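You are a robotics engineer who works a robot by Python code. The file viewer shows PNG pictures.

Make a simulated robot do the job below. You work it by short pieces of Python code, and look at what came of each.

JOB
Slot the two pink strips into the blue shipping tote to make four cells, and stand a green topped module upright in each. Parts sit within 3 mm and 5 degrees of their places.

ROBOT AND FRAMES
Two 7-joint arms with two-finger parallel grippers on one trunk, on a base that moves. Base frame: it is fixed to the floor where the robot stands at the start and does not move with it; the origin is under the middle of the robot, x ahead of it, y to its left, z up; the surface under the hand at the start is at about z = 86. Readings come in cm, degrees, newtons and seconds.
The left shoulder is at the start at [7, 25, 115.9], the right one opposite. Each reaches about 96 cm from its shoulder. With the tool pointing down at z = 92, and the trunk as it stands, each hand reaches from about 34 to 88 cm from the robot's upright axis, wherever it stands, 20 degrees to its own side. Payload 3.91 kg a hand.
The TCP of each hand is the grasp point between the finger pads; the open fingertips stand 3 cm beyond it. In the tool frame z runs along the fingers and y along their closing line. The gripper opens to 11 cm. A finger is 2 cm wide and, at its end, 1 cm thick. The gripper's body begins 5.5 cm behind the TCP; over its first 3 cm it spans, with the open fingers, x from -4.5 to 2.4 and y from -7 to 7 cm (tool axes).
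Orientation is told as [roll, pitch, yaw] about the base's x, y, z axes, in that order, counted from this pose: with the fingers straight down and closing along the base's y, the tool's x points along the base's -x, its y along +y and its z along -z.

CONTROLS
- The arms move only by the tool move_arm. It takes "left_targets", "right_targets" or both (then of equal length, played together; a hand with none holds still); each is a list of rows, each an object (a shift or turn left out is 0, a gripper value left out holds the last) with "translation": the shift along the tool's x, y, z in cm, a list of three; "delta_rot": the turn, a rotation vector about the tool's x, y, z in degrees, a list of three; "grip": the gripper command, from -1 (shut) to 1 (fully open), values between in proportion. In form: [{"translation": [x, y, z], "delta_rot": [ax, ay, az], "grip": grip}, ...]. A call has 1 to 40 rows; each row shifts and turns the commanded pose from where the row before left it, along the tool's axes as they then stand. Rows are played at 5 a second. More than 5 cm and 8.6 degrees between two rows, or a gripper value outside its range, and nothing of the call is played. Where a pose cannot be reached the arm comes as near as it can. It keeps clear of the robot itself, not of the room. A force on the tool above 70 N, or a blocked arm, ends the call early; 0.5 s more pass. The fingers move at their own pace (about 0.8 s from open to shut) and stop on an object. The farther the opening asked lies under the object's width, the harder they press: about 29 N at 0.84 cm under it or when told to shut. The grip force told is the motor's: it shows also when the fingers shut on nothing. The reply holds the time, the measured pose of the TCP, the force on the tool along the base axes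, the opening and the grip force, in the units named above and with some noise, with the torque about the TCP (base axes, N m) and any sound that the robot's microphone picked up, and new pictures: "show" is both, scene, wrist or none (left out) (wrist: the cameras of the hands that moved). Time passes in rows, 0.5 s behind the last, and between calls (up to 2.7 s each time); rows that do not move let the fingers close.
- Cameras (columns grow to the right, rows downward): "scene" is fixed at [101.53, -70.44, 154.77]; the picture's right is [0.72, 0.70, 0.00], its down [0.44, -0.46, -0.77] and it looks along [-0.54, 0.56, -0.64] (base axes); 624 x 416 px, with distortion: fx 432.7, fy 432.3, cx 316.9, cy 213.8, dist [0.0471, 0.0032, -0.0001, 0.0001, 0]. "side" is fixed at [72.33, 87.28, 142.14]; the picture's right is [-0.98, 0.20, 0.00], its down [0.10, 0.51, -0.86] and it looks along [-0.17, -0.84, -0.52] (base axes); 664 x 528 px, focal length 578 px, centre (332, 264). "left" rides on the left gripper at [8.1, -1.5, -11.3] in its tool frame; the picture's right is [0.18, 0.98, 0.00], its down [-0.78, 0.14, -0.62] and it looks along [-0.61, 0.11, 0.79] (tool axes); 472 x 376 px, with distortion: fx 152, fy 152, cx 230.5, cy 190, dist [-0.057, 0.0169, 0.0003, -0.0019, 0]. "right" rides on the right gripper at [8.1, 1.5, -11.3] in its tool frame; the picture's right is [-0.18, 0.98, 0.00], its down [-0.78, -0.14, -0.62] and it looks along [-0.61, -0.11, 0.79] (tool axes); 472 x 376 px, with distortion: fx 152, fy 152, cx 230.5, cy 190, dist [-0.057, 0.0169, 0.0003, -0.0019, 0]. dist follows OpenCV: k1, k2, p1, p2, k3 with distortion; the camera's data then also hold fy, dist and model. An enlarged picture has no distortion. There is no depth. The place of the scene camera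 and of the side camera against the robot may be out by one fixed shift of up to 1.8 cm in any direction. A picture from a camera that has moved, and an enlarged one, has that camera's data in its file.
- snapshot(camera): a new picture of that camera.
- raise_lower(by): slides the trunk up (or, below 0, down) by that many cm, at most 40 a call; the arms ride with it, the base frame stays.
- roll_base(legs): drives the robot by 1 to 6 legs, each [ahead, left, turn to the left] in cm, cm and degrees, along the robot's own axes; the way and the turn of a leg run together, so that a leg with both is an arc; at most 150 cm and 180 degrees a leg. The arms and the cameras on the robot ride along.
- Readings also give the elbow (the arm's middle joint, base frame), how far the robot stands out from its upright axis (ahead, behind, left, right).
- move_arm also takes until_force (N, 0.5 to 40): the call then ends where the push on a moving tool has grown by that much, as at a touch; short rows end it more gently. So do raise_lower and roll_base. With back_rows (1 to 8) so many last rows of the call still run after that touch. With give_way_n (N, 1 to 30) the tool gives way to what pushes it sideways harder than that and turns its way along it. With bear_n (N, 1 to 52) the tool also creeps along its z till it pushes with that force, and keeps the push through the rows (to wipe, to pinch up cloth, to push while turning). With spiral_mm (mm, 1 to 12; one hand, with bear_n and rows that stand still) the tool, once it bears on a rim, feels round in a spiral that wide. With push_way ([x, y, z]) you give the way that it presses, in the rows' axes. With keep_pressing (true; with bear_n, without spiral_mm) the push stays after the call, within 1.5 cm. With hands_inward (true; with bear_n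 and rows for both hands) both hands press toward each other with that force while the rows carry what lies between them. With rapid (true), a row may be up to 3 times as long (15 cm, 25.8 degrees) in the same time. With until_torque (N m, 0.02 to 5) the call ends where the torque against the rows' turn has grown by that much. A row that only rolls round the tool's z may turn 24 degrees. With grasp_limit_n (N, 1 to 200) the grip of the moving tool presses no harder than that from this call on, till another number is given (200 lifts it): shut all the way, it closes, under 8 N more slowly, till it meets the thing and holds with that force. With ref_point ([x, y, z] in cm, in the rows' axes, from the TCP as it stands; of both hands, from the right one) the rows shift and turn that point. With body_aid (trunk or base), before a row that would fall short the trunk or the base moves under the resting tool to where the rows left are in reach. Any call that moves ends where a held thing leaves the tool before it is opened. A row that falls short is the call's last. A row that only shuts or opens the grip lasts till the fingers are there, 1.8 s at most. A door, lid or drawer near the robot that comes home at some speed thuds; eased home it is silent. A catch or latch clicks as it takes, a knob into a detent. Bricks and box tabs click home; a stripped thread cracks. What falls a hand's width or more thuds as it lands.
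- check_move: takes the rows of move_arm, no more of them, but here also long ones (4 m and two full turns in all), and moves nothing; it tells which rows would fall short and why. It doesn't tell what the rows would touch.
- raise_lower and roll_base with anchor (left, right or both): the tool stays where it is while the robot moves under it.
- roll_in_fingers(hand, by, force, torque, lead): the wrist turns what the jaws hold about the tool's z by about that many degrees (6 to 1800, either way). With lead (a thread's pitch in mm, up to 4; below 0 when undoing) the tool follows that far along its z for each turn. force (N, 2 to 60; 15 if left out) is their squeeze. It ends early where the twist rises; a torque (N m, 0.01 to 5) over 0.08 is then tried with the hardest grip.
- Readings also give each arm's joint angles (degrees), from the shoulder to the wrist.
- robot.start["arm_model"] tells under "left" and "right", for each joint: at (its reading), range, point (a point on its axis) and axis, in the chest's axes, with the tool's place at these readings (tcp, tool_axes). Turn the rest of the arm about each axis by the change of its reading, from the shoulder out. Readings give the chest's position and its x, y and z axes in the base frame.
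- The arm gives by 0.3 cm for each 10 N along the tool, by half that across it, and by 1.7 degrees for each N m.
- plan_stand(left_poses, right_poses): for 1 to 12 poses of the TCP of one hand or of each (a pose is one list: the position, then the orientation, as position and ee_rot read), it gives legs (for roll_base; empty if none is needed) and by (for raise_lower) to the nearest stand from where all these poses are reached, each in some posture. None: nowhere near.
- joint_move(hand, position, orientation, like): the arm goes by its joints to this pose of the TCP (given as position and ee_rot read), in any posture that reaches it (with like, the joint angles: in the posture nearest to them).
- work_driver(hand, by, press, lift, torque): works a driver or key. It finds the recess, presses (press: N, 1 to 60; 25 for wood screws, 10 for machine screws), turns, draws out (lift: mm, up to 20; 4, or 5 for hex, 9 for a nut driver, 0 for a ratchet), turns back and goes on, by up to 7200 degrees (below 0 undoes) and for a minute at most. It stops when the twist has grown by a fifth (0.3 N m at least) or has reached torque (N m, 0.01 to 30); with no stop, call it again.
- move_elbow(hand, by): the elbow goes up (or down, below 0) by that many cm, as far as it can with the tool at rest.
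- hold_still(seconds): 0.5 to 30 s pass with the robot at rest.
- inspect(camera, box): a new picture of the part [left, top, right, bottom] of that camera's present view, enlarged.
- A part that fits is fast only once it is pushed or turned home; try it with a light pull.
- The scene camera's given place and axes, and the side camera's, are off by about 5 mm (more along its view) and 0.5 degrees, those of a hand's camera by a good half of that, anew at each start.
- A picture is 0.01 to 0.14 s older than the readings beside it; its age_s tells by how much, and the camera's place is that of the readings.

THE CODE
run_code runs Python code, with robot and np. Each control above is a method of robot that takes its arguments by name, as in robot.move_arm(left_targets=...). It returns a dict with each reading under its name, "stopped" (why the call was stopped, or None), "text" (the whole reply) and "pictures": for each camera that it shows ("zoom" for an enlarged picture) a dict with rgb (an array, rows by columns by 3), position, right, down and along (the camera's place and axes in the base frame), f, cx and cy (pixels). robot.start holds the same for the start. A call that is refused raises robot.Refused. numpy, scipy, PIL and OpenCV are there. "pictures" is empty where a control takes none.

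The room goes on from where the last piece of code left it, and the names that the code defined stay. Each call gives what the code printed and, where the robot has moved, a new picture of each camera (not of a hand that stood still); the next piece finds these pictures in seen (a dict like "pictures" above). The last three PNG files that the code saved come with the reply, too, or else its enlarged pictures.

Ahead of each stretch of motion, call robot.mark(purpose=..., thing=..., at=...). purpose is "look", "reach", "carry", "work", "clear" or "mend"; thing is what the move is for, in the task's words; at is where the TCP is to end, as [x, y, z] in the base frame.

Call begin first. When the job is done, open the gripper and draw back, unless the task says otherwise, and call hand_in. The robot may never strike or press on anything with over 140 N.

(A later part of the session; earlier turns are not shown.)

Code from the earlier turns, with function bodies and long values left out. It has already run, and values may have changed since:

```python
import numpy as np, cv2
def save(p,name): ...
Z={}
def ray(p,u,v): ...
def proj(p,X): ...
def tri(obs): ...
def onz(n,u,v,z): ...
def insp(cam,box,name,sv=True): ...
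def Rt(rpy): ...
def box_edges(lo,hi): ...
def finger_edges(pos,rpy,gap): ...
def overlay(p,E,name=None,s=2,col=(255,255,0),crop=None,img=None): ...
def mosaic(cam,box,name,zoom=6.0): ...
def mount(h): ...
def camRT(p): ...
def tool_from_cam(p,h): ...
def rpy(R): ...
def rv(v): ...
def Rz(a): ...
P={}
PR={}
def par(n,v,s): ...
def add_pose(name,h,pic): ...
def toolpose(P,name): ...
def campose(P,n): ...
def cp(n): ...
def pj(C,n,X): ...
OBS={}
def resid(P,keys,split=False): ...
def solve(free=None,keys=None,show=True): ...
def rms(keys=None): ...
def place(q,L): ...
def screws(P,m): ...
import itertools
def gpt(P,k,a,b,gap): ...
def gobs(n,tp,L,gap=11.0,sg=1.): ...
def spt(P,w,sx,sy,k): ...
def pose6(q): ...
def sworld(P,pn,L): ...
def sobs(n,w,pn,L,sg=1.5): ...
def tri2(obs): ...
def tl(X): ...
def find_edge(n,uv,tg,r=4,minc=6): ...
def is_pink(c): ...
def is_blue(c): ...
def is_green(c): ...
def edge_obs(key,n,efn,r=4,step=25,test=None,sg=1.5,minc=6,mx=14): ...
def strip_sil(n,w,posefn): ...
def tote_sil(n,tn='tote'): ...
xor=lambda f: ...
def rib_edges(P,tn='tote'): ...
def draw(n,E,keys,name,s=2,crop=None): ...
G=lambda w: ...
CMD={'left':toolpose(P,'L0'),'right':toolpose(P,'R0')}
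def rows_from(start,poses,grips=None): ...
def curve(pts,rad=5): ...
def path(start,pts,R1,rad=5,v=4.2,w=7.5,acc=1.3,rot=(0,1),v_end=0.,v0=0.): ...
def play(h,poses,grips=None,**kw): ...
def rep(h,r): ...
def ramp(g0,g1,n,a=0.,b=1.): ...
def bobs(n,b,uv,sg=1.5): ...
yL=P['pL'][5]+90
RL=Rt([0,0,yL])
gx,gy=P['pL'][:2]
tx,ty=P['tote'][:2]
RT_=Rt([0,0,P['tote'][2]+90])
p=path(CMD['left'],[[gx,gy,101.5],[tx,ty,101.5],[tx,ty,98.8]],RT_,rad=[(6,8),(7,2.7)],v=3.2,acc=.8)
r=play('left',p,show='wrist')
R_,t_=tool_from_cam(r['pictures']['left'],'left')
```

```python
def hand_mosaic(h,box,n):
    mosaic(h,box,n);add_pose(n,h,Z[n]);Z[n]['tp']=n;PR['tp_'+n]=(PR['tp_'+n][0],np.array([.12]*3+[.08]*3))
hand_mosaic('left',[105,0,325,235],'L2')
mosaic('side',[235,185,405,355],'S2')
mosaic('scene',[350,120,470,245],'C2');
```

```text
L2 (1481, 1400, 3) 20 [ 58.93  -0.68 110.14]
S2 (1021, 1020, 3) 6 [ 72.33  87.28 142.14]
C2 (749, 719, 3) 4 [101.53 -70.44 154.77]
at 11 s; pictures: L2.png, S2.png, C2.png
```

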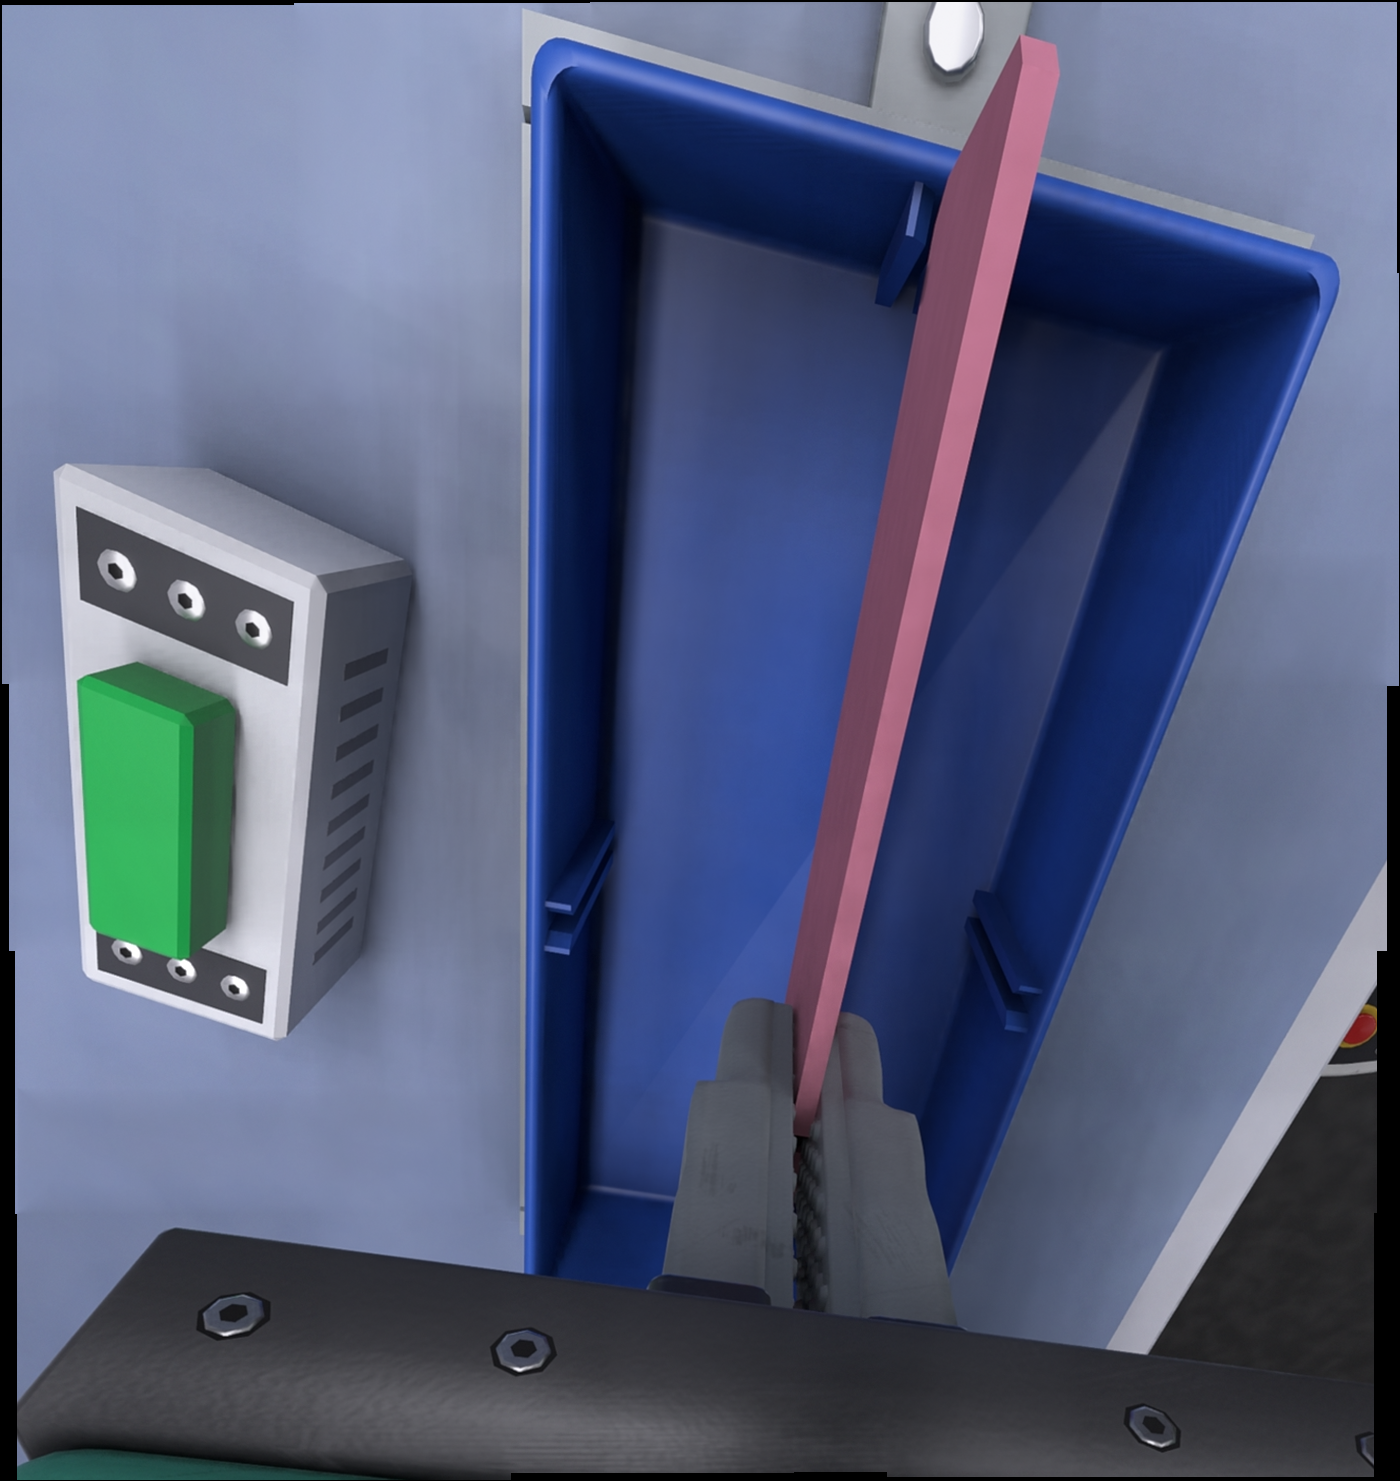

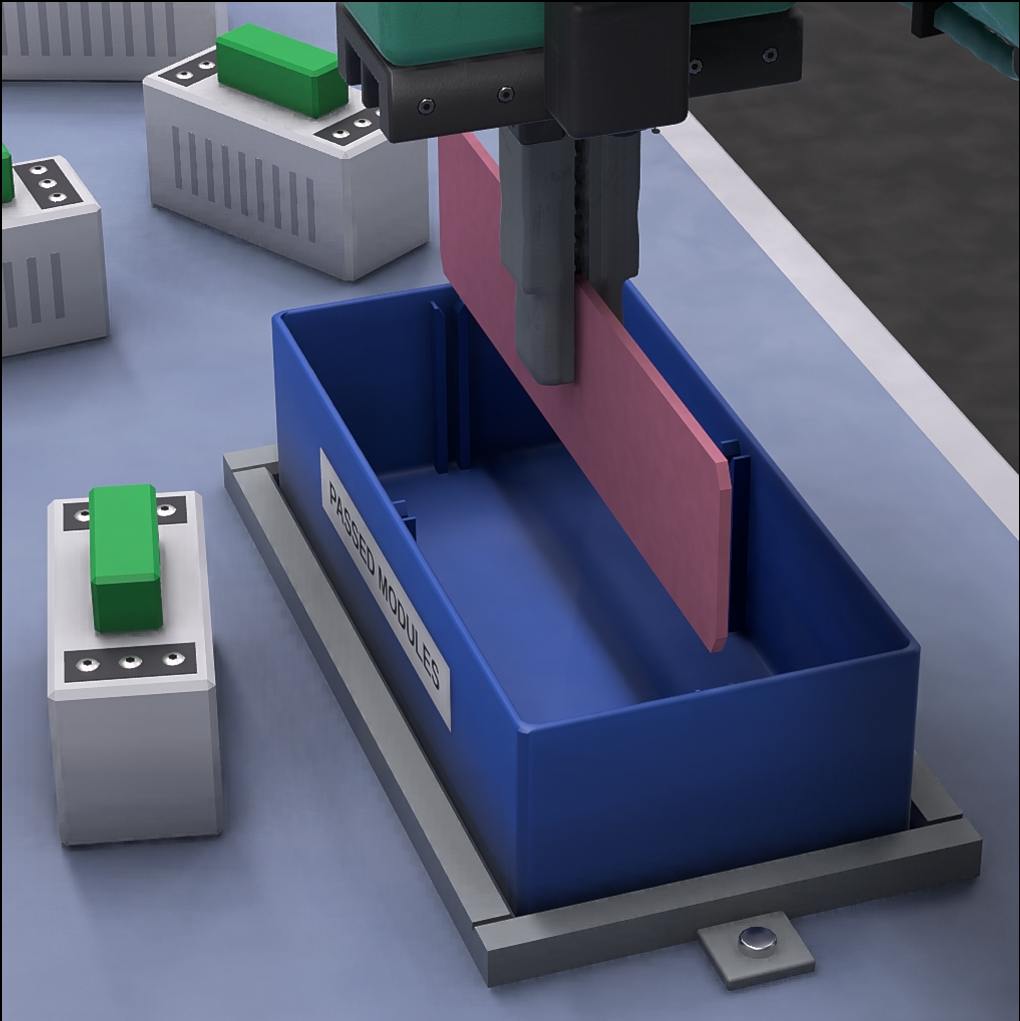

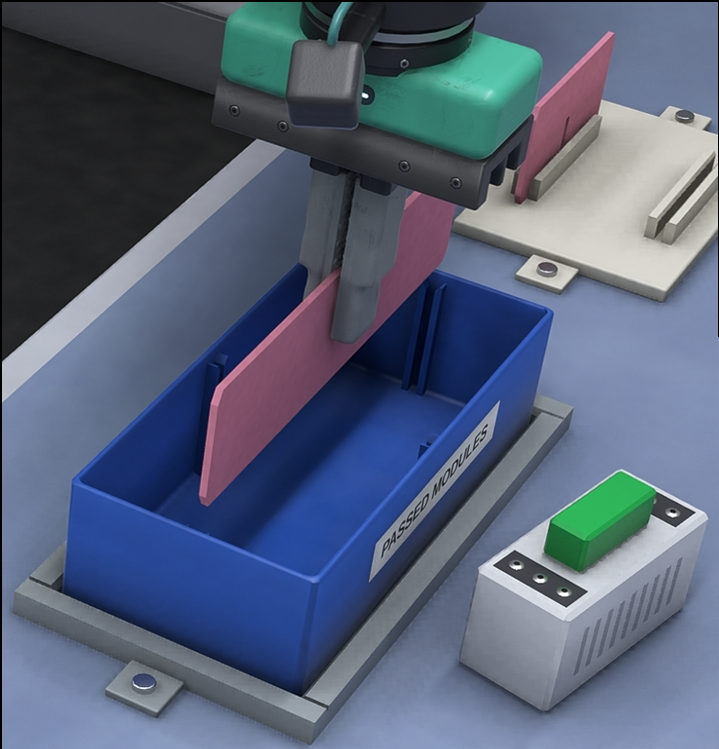

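```python
def mobs(n,m,uv,sg=1.):
    W=np.array([onz(cp(n),*q,P['scr'][2]) for q in uv]);M=screws(P,m)
    def cost(ix): e=W-M[list(ix)];return ((e-e.mean(0))**2).sum()*5+(e.mean(0)**2).sum()
    ix=list(min(itertools.permutations(range(6),len(uv)),key=cost))
    OBS[n+'_'+m]=(n,lambda P:screws(P,m)[ix],np.array(uv,float),None,sg)
mobs('L2','m1',[(115,570),(185,601),(252,630),(126,952),(181,970),(234,988)],1.5)
mobs('S2','m1',[(165,509),(87,663),(130,660),(173,657)]);mobs('C2','m1',[(516,565),(540,578),(564,591),(673,512)])
gobs('S2','L2',[('h',-1,-2,426,106),('h',-1,-1,505,94),('h',-1,1,695,66),('h',-1,2,770,55)])
gobs('C2','L2',[('h',1,2,234,110),('h',1,1,283,126),('h',1,-1,404,166),('h',1,-2,456,183)])
gobs('L2','L2',[('h',1,-2,234,1313),('h',1,-1,523,1349),('h',1,1,1153,1425)],sg=2.)
bobs('C2','bt-',(143,681));bobs('S2','bt+',(757,938));bobs('C2','bs-',(547,268));bobs('L2','bt-',(956,34),2.5)
par('hL',[56.2,7.0,93.3,0,0,8.85],[2,2,2,2,2,2])
sobs('S2','L','hL',[(1,1,'top',714,462),(-1,1,'top',726,460),(1,1,'tc',720,490),(-1,1,'tc',732,488),(1,1,'bc',716,650),(-1,1,'bc',727,647),(1,1,'bot',709,653),(1,-1,'bot',443,273)])
sobs('C2','L','hL',[(1,-1,'top',224,388),(-1,-1,'top',217,386),(1,-1,'bot',209,505),(-1,-1,'bc',199,494)])
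sobs('L2','L','hL',[(1,-1,'tc',1022,35),(-1,-1,'tc',1056,45),(-1,-1,'top',1060,73),(-1,-1,'nm',811,1136)])
solve(['hL','tp_L2'],[k for k in OBS if k[1]=='2'],show=False)
for it in range(2):
    for n in ('L2','S2','C2'):
        edge_obs(n+'_eL',n,strip_sil(n,'L',lambda P:pose6(P['hL'])),test=xor(is_pink),r=3)
        edge_obs(n+'_et',n,tote_sil(n),r=4,test=lambda a,b:(is_blue(a) or is_blue(b)) and not is_pink(a) and not is_pink(b))
    solve(show=['hL','tote','dt','dL','tp_L2','pS'] if it else False)
rms([k for k in OBS if k[1]=='2'])
R_,t_=toolpose(P,'L2');print(t_,rpy(R_))
print('ends in tote frame',tl(sworld(P,'hL',[[0,-11,0],[0,11,0],[0,0,5.5]])))
Rs,ts=pose6(P['hL']);print('strip in tool',R_.T@(ts-t_),np.degrees(R_.T@Rs))
draw('L2',rib_edges(P),['L2_et','L2_eL'],'o1.png',s=1);
```

```text
hL [56.15  7.02 93.32 -0.06  0.05  8.94] +- [0.06 0.06 0.07 0.08 0.11 0.07]
tote [56.09  6.91  8.83] +- [0.05 0.05 0.07]
dt [ 5.3  11.23 92.37  0.15] +- [0.01 0.02 0.07 0.01]
dL [11.] +- [0.02]
tp_L2 [-0.06 -0.17 -0.04 -0.07 -0.04  0.05] +- [0.05 0.05 0.06 0.06 0.05 0.05]
pS [48.54 39.03 86.7  -0.11  0.36  8.94] +- [0.06 0.07 0.08 0.11 0.15 0.09]
{'L2_m1': 0.5, 'S2_m1': 0.2, 'C2_m1': 0.7, 'S2_ghL2': 0.4, 'C2_ghL2': 0.4, 'L2_ghL2': 0.7, 'C2_bt-': 0.3, 'S2_bt+': 0.2, 'C2_bs-': 0.4, 'L2_bt-': 1.0, 'S2_ptshL': 3.3, 'C2_ptshL': 0.9, 'L2_ptshL': 0.9, 'L2_eL': 0.5, 'L2_et': 0.5, 'S2_eL': 0.6, 'S2_et': 0.8, 'C2_eL': 0.2, 'C2_et': 0.6}
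[56.17  6.92 98.8 ] [ 0.05  0.13 98.84]
ends in tote frame [[  0.1  -10.9   93.33]
 [  0.06  11.1   93.31]
 [  0.08   0.1   98.82]]
strip in tool [-0.12  0.    5.48] [[ -0.1  -57.3    0.07]
 [-57.3    0.1   -0.  ]
 [  0.    -0.07 -57.3 ]]
at 11 s; pictures: o1.png
```

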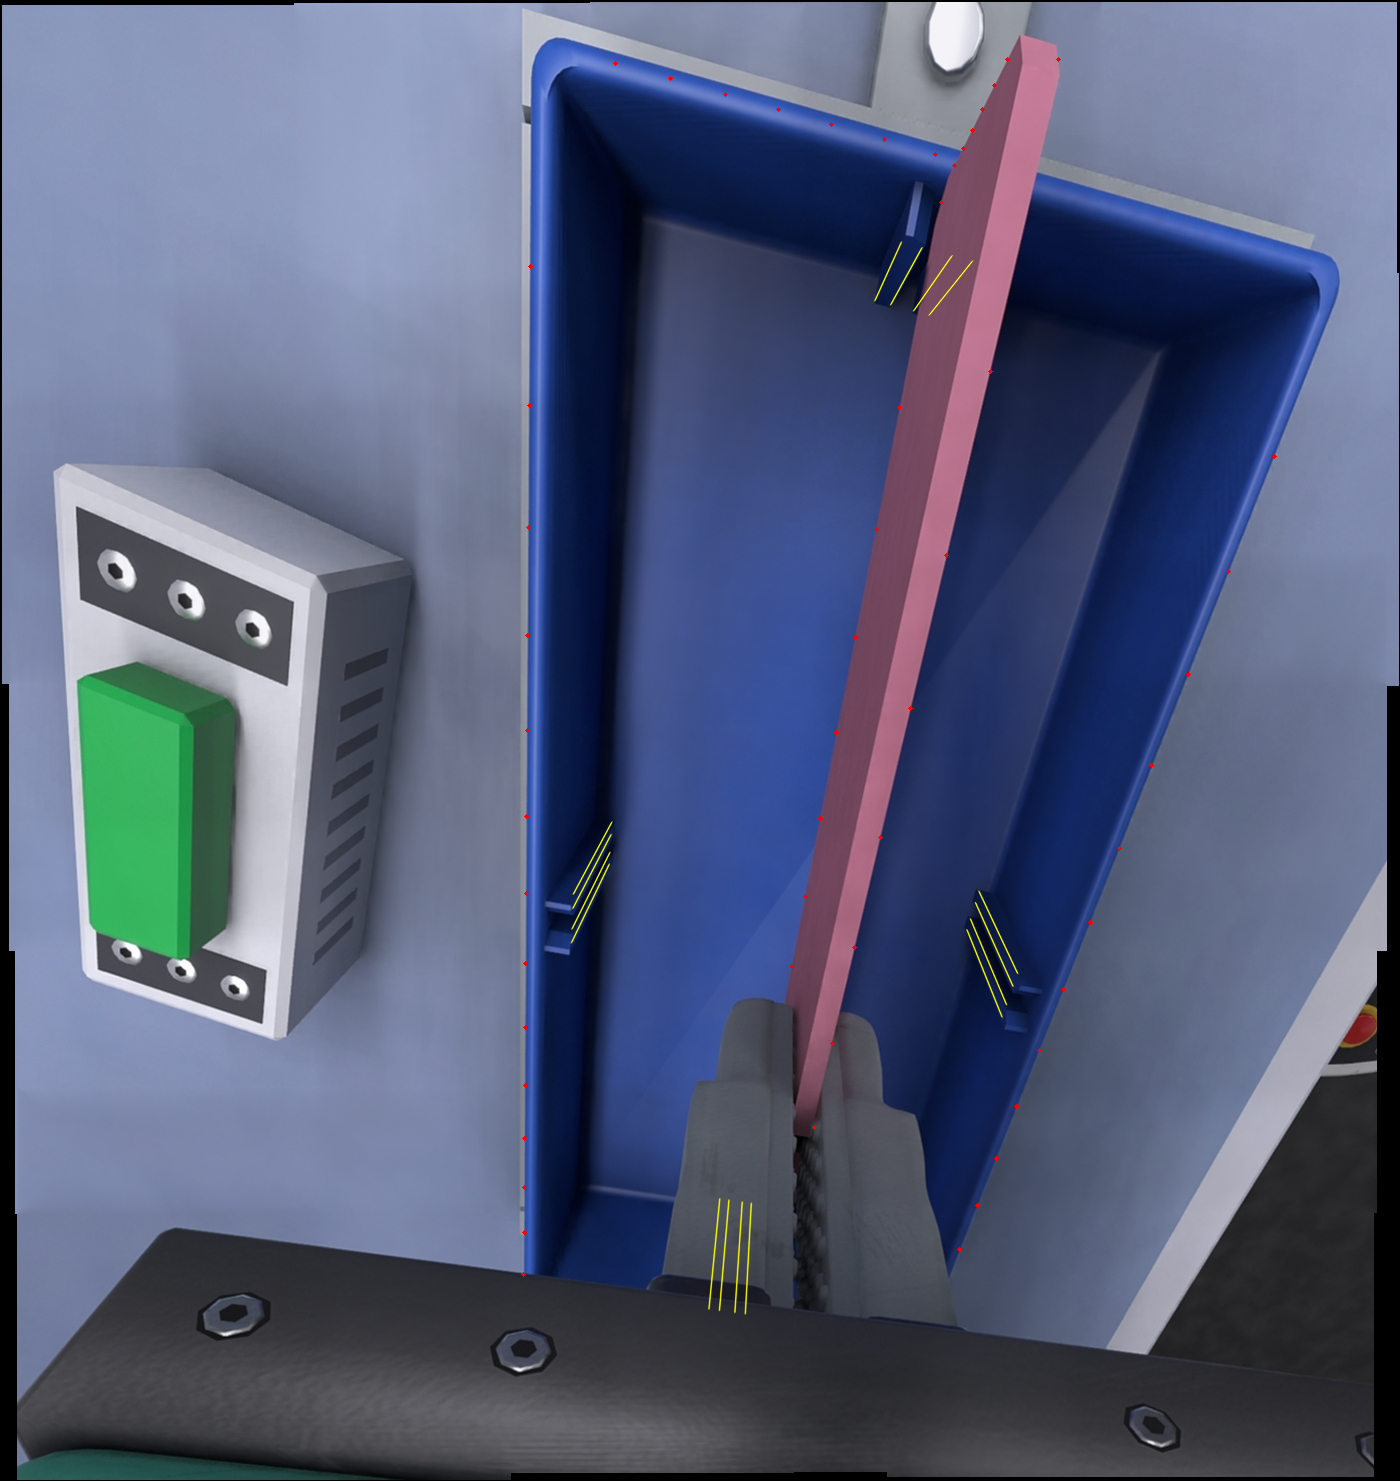

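```python
Rc,tc=CMD['left'];d=np.r_[P['tote'][:2]-P['hL'][:2],0]
R1=Rz(P['tote'][2]-P['hL'][5])@Rc
zs=[98.5,98.1,97.7,97.3,96.85,96.35,95.85,95.35,94.85,94.35,93.85,93.35,92.9,92.5,92.2,92.0,91.85,91.72,91.6,91.5]
p=[(R1,np.r_[(tc+d)[:2],z]) for z in zs]
r=play('left',p,until_force=8,show='wrist')
R_,t_=tool_from_cam(r['pictures']['left'],'left');print(t_,rpy(R_));print(r['text'][:400])
```

```text
t 14.9 stopped None | cmd [56.02  6.77 91.5 ] [-0.   -0.   98.75] | read [56.21, 6.79, 91.85] [0.0, 0.1, 98.9]
   {'contact_force': [-0.1, 1.1, 5.8], 'moment': [-0.03, -0.04, -0.01], 'finger_gap': 0.25, 'grip_force': 28.8, 'joint angles': [87.3, 27.5, -93.7, 100.8, -93.6, 85.3, -7.6], 'elbow': [43.57, 41.61, 113.93], "left joints allow a turn about the tool's z of": [160.0, -180.0], 'trunk travel left (down, up)': [-59.4, 34.6], 'robot x, y, heading': [-0.04, -0.22, 0.1], 'chest position': [0.41, 0.02, 115.93]}
[56.11  6.93 91.77] [-0.14  0.3  98.8 ]
time: 14.9
left_position: [56.21, 6.79, 91.85]
left_ee_rot: [0.0, 0.1, 98.9]
left_contact_force: [-0.1, 1.1, 5.8]
left_moment: [-0.03, -0.04, -0.01]
left_finger_gap: 0.25
left_grip_force: 28.8
left_joint angles: [87.3, 27.5, -93.7, 100.8, -93.6, 85.3, -7.6]
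left_elbow: [43.57, 41.61, 113.93]
right_position: [45.95, -20.17, 120.83]
right_ee_rot: [0.0, 0.1, 0.1]
right_contact_force: [-0.2, -0.4, -0.
at 15 s; pictures: scene, left, side
```

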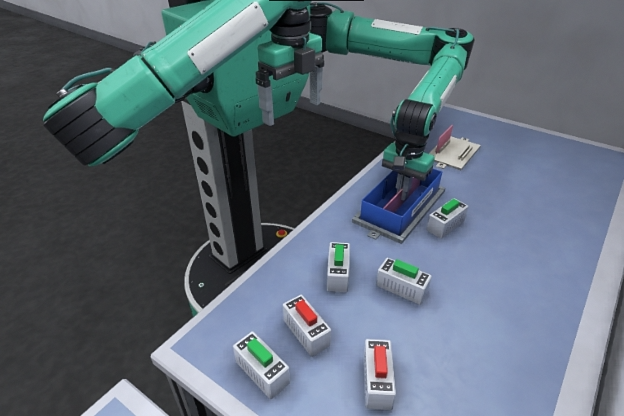

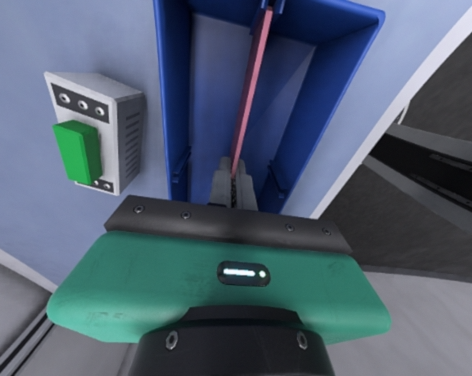

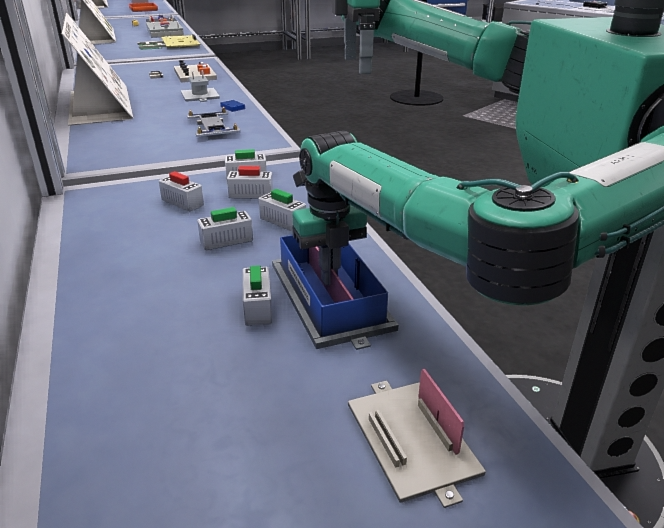

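```python
mosaic('side',[272,215,400,340],'S3')
mosaic('scene',[352,140,456,235],'C3')
insp('left',[225,0,305,63],'L3z')
par('tL',[*P['tote'][:2],86.33,0,0,8.85],[2,2,2,2,2,2])
for it in range(2):
    for n in ('S3','C3'): edge_obs(n+'_eL',n,strip_sil(n,'L',lambda P:pose6(P['tL'])),test=xor(is_pink),r=5-2*it)
    solve(['tL'],['S3_eL','C3_eL'])
print(tl(sworld(P,'tL',[[0,-11,5.5],[0,11,5.5]])))
```

```text
S3 (751, 767, 3) 4 [ 72.33  87.28 142.14]
C3 (570, 624, 3) 2 [101.53 -70.44 154.77]
tL [55.92  6.9  85.91  0.09 -0.02  8.91] +- [0.67 1.98 1.07 1.74 1.99 0.97]
tL [56.09  6.91 86.24  0.01  0.    8.9 ] +- [0.61 1.98 0.91 1.74 1.99 0.97]
[[  0.02 -11.    91.73]
 [ -0.    11.    91.74]]
at 15 s; pictures: S3.png, C3.png, L3z.png
```

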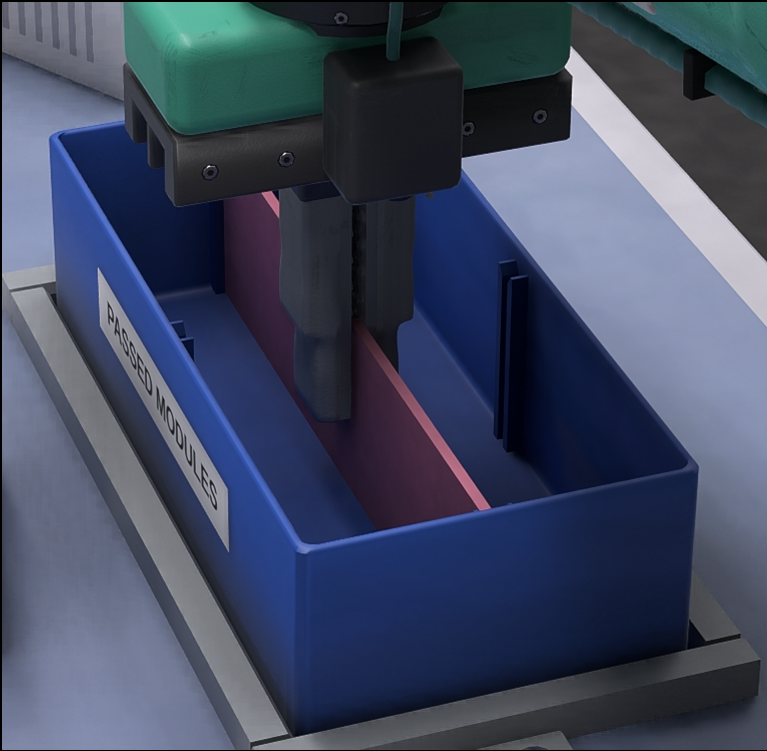

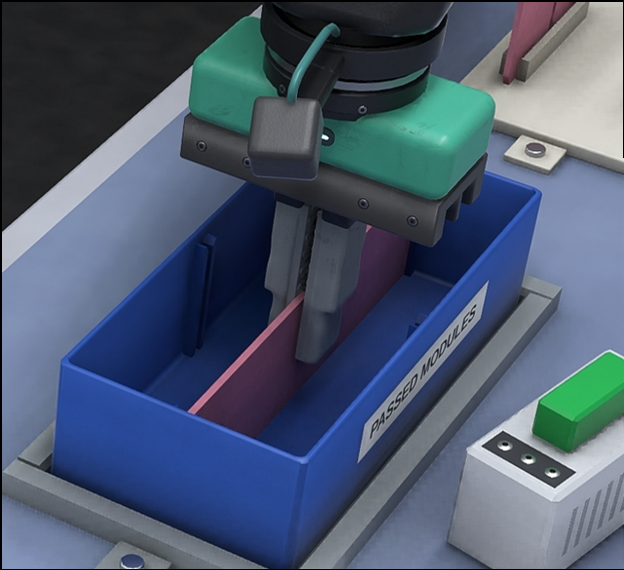

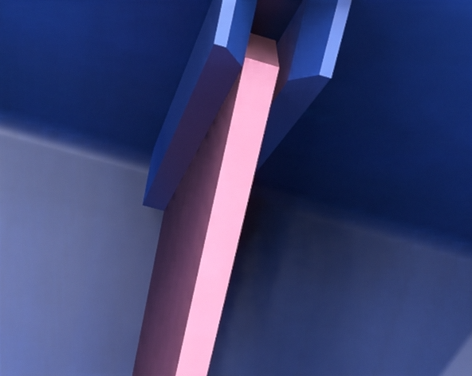

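```python
for k in ('S3_eL','C3_eL'): OBS.pop(k)
gs=sworld(P,'pS',[0,1.75,4.0])[0];gs=np.array([gs[0]-.07,gs[1],92.25]);RS0=Rt([0,0,P['pS'][5]+90-.05])
Rc,tc=CMD['left'];up=(Rc,tc+[0,0,.25])
p=path(up,[[tc[0],tc[1],100],[gs[0],gs[1],100],gs],RS0,rad=[(4.5,7),(7,4.2)],v=3.6,acc=.8)
k=next(i for i,q in enumerate(p) if q[1][2]>97)+1
print(len(p),k,p[k-1][1])
# let go and draw up
robot.mark(purpose='clear',thing='long pink strip',at=[float(v) for v in up[1]])
r=play('left',[up,up],[G(2.6)]*2)
robot.mark(purpose='reach',thing='short pink strip',at=[float(v) for v in gs])
r=play('left',p,show='wrist')
R_,t_=tool_from_cam(r['pictures']['left'],'left');print(t_,rpy(R_))
hand_mosaic('left',[170,40,320,240],'L4')
mosaic('side',[275,220,395,340],'S4');
```

```text
18 4 [55.85  7.48 97.93]
t 15.6 stopped None | cmd [56.02  6.77 91.75] [-0.   -0.   98.75] | read [56.18, 6.91, 91.85] [0.0, 0.0, 98.9]
   {'contact_force': [0.5, 0.2, -0.4], 'moment': [-0.01, -0.02, -0.01], 'finger_gap': 2.54, 'grip_force': 0.1, 'joint angles': [87.3, 27.6, -93.7, 101.0, -93.5, 85.4, -7.6], 'elbow': [43.21, 41.83, 114.0], "left joints allow a turn about the tool's z of": [160.0, -180.0], 'trunk travel left (down, up)': [-59.4, 34.6], 'robot x, y, heading': [-0.04, -0.22, 0.1], 'chest position': [0.44, 0.01, 115.91]}
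t 20.2 stopped None | cmd [48.23 40.77 92.25] [-0.   -0.   98.89] | read [48.46, 40.84, 92.31] [0.0, 0.1, 98.9]
   {'contact_force': [-1.0, -0.8, 0.7], 'moment': [0.01, 0.01, -0.03], 'finger_gap': 2.54, 'grip_force': 0.1, 'joint angles': [86.2, 75.8, -92.6, 116.3, -93.8, 84.4, -40.5], 'elbow': [19.0, 63.34, 115.18], "left joints allow a turn about the tool's z of": [130.0, -210.0], 'trunk travel left (down, up)': [-59.4, 34.6], 'robot x, y, heading': [-0.04, -0.22, 0.1], 'chest position': [0.3, 0.07, 115.83]}
[48.36 40.86 92.32] [-0.11  0.07 98.95]
L4 (1256, 963, 3) 12 [ 51.05  33.1  103.63]
S4 (721, 720, 3) 4 [ 72.33  87.28 142.14]
at 20 s; pictures: scene, left, side, L4.png, S4.png
```

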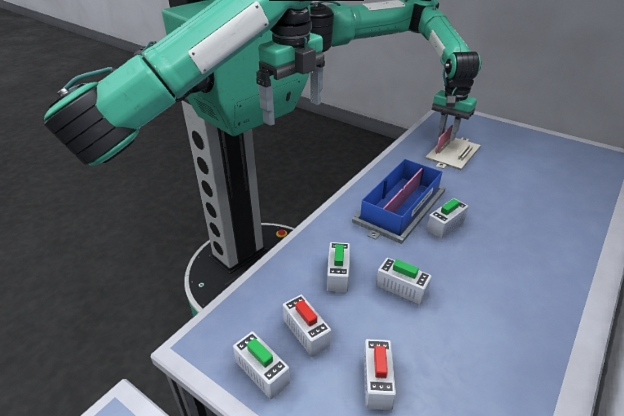

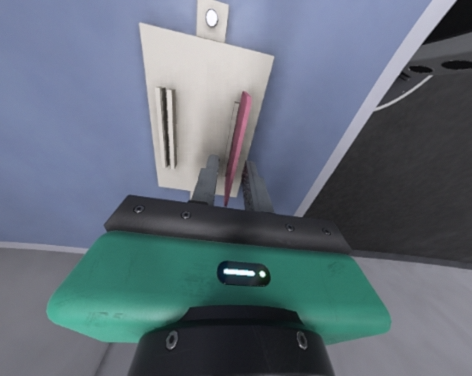

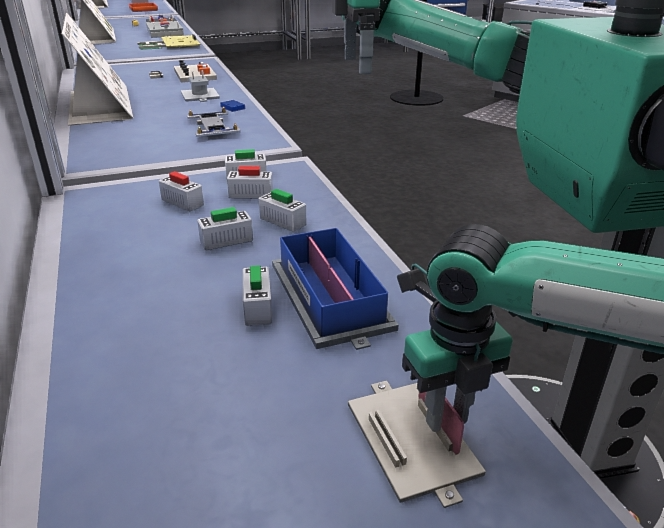

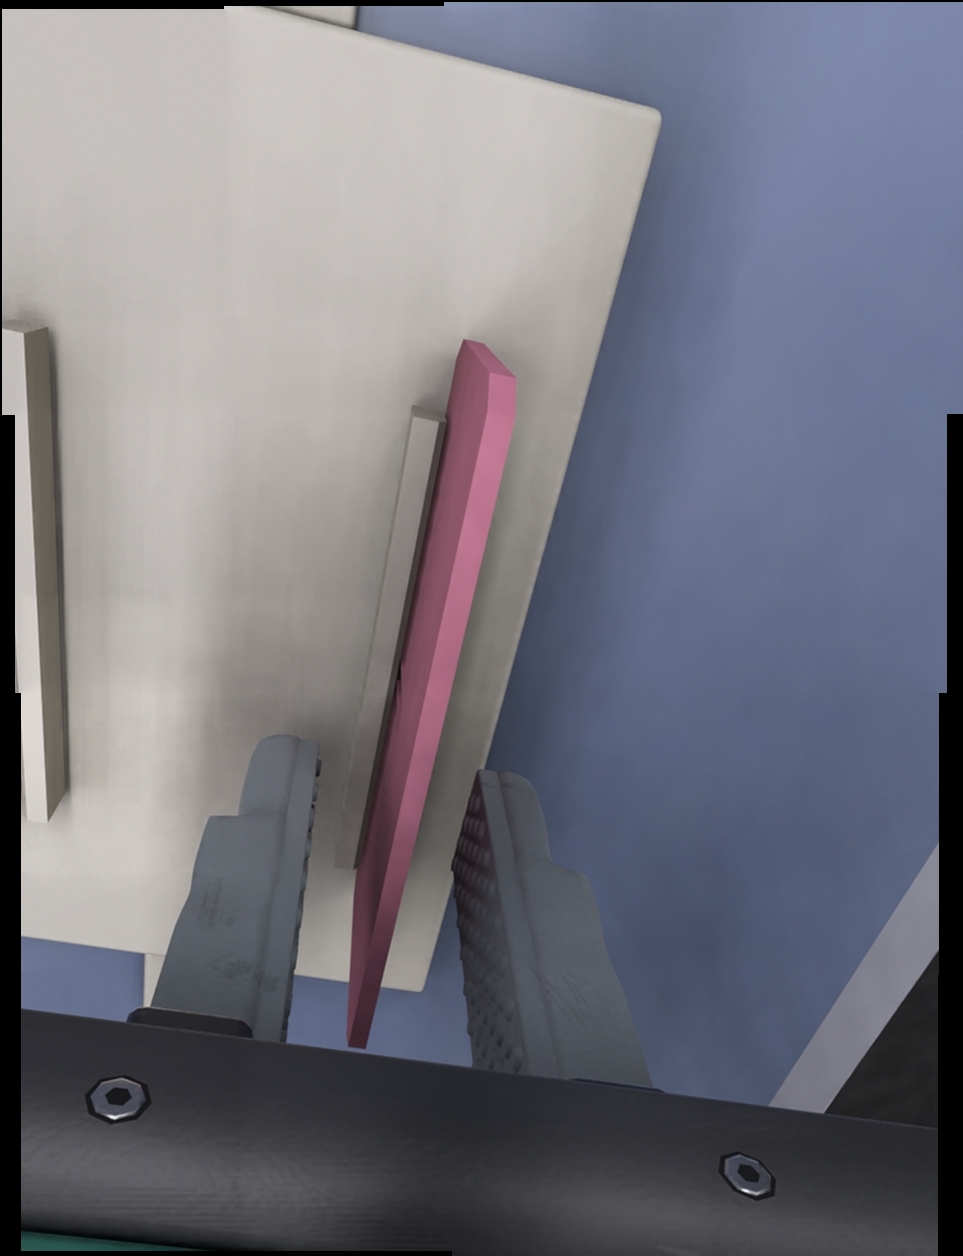

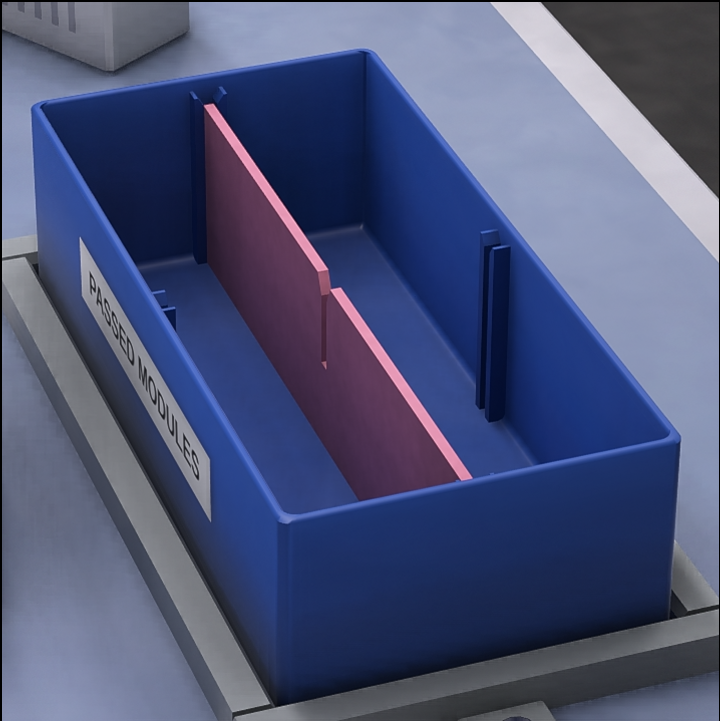

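```python
mosaic('scene',[352,150,456,240],'C4')
sobs('S4','L','tL',[(1,-1,'top',205,105),(-1,-1,'top',214,103),(1,-1,'nm',318,271),(-1,-1,'nm',328,269),(1,1,'nm',331,291),(-1,1,'nm',342,288),(1,-1,'nc',321,296),(1,-1,'nb',321,362)])
for n in ('S4','C4'): edge_obs(n+'_eL',n,strip_sil(n,'L',lambda P:pose6(P['tL'])),test=xor(is_pink),r=4)
solve(['tL'],[k for k in ['S4_ptstL','S4_eL','C4_eL'] if k in OBS]);print(tl(sworld(P,'tL',[[0,-11,5.5],[0,0,5.5],[0,11,5.5]])))
par('tote2',P['tote'],[1,1,2])
for n in ('S4','C4'): edge_obs(n+'_et',n,tote_sil(n,'tote2'),r=5,test=xor(is_blue))
solve(['tote2'],['S4_et','C4_et']);print(P['tote'])
sobs('L4','S','pS',[(1,-1,'tc',489,373),(-1,-1,'tc',516,378),(1,-1,'top',487,411),(-1,-1,'top',516,417),(1,-1,'bc',464,339),(-1,-1,'bc',483,343),(1,1,'top',348,1046),(-1,1,'top',365,1049)])
solve(['tp_L4'],['L4_ptspS']);rms([k for k in OBS if k[1]=='4'])
R_,t_=toolpose(P,'L4');print(t_,rpy(R_));print((sworld(P,'pS',[[0,-5,4],[0,0,4],[0,5,4]])-t_)@R_)
```

```text
C4 (539, 623, 3) 2 [101.53 -70.44 154.77]
tL [56.13  6.78 86.23 -0.1  -0.23  8.87] +- [0.15 0.7  0.42 0.35 0.84 0.2 ]
[[  0.01 -11.13  91.75]
 [  0.    -0.13  91.73]
 [ -0.    10.87  91.71]]
tote2 [56.09  6.9   8.92] +- [0.01 0.02 0.07]
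[56.09  6.91  8.83]
tp_L4 [-0.06 -0.1  -0.15 -0.06  0.02 -0.02] +- [0.01 0.01 0.03 0.07 0.08 0.07]
{'S4_ptstL': 0.6, 'S4_eL': 0.7, 'C4_eL': 0.2, 'S4_et': 1.1, 'C4_et': 1.0, 'L4_ptspS': 0.9}
[48.3  40.76 92.17] [-0.09  0.13 98.93]
[[ 6.74  0.01  1.47]
 [ 1.74  0.01  1.47]
 [-3.26  0.01  1.47]]
at 20 s; pictures: C4.png
```

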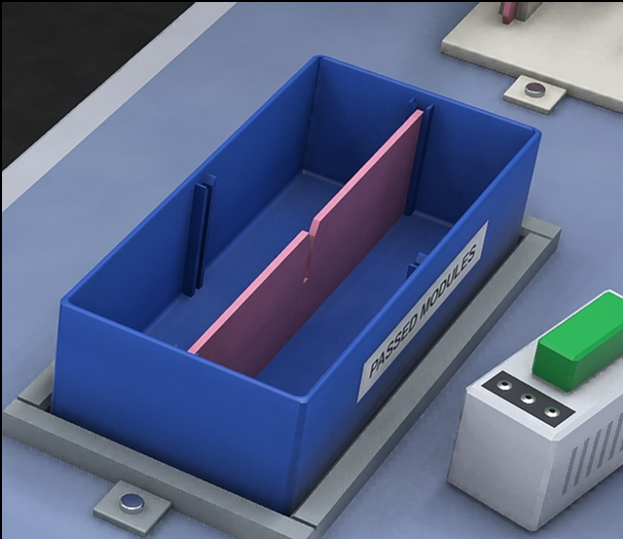

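```python
r=play('left',[CMD['left']],[-1])
assert 0.1<r['left_finger_gap']<0.5
ts_=place(P['tote'],[1.74,0,0])[0]-[.07,.03,0];RS1=Rt([0,0,8.83])
robot.mark(purpose='carry',thing='short pink strip',at=[float(ts_[0]),float(ts_[1]),91.8])
p=path(CMD['left'],[[gs[0],gs[1],101.5],[ts_[0],ts_[1],101.5],[ts_[0],ts_[1],98.7]],RS1,rad=[(6,8),(7,2.8)],v=3.4,acc=.8,rot=(.12,.94))
r=play('left',p,show='wrist')
R_,t_=tool_from_cam(r['pictures']['left'],'left');print(len(p),t_,rpy(R_))
```

```text
t 20.8 stopped None | cmd [48.23 40.77 92.25] [-0.   -0.   98.89] | read [48.5, 40.83, 92.31] [0.1, 0.1, 98.9]
   {'contact_force': [1.1, 0.2, 0.6], 'mean force': [0.0, -0.33, 0.35], 'moment': [-0.01, 0.04, 0.01], 'finger_gap': 0.25, 'grip_force': 29.0, 'joint angles': [86.2, 75.7, -92.6, 116.2, -93.7, 84.4, -40.5], 'elbow': [18.79, 63.44, 114.89], "left joints allow a turn about the tool's z of": [130.0, -210.0], 'trunk travel left (down, up)': [-59.4, 34.6], 'robot x, y, heading': [-0.04, -0.22, 0.1], 'chest position': [0.3, 0.07, 115.83]}
t 25.6 stopped None | cmd [57.74  7.15 98.7 ] [0.   0.   8.83] | read [57.89, 7.15, 98.62] [-0.2, -0.1, 9.0]
   {'contact_force': [-0.3, -0.3, -0.6], 'moment': [-0.02, -0.02, -0.03], 'finger_gap': 0.25, 'grip_force': 28.9, 'joint angles': [90.6, 27.4, -88.2, 98.5, -89.4, 91.7, -99.9], 'elbow': [43.22, 41.89, 116.41], "left joints allow a turn about the tool's z of": [70.0, -270.0], 'trunk travel left (down, up)': [-59.4, 34.6], 'robot x, y, heading': [-0.04, -0.22, 0.1], 'chest position': [0.56, -0.08, 116.05]}
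19 [57.82  7.2  98.61] [-0.19 -0.03  9.02]
at 26 s; pictures: scene, left, side
```

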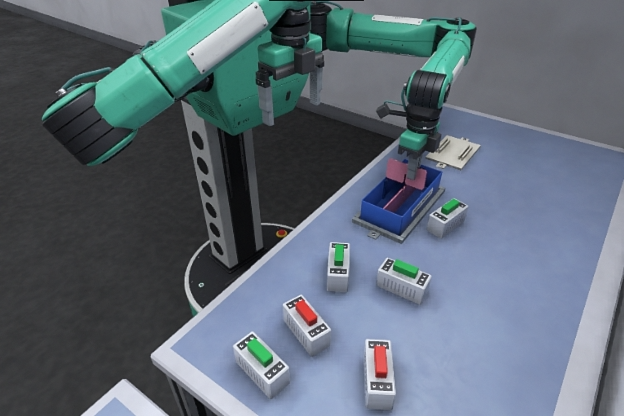

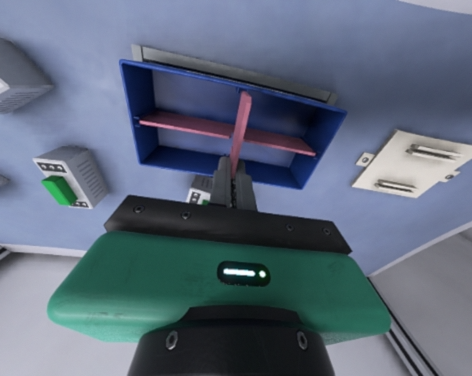

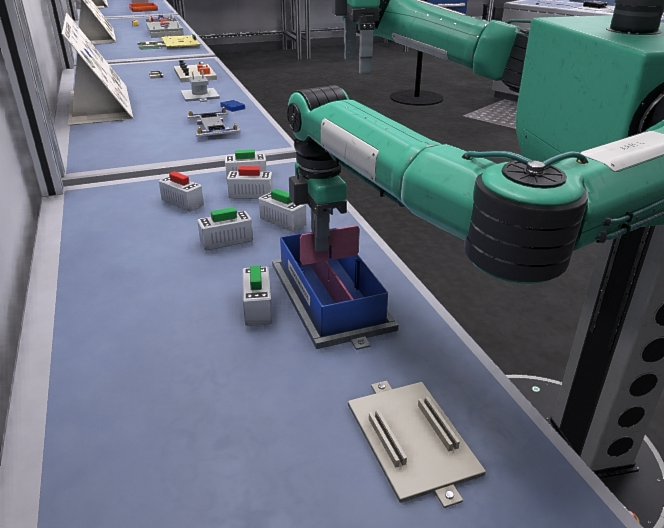

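```python
hand_mosaic('left',[130,40,360,235],'L5')
mosaic('side',[235,185,405,355],'S5')
mosaic('scene',[350,120,470,245],'C5');
```

```text
L5 (1235, 1464, 3) 16 [ 50.04   4.51 109.91]
S5 (1021, 1020, 3) 6 [ 72.33  87.28 142.14]
C5 (749, 719, 3) 4 [101.53 -70.44 154.77]
at 26 s; pictures: L5.png, S5.png, C5.png
```

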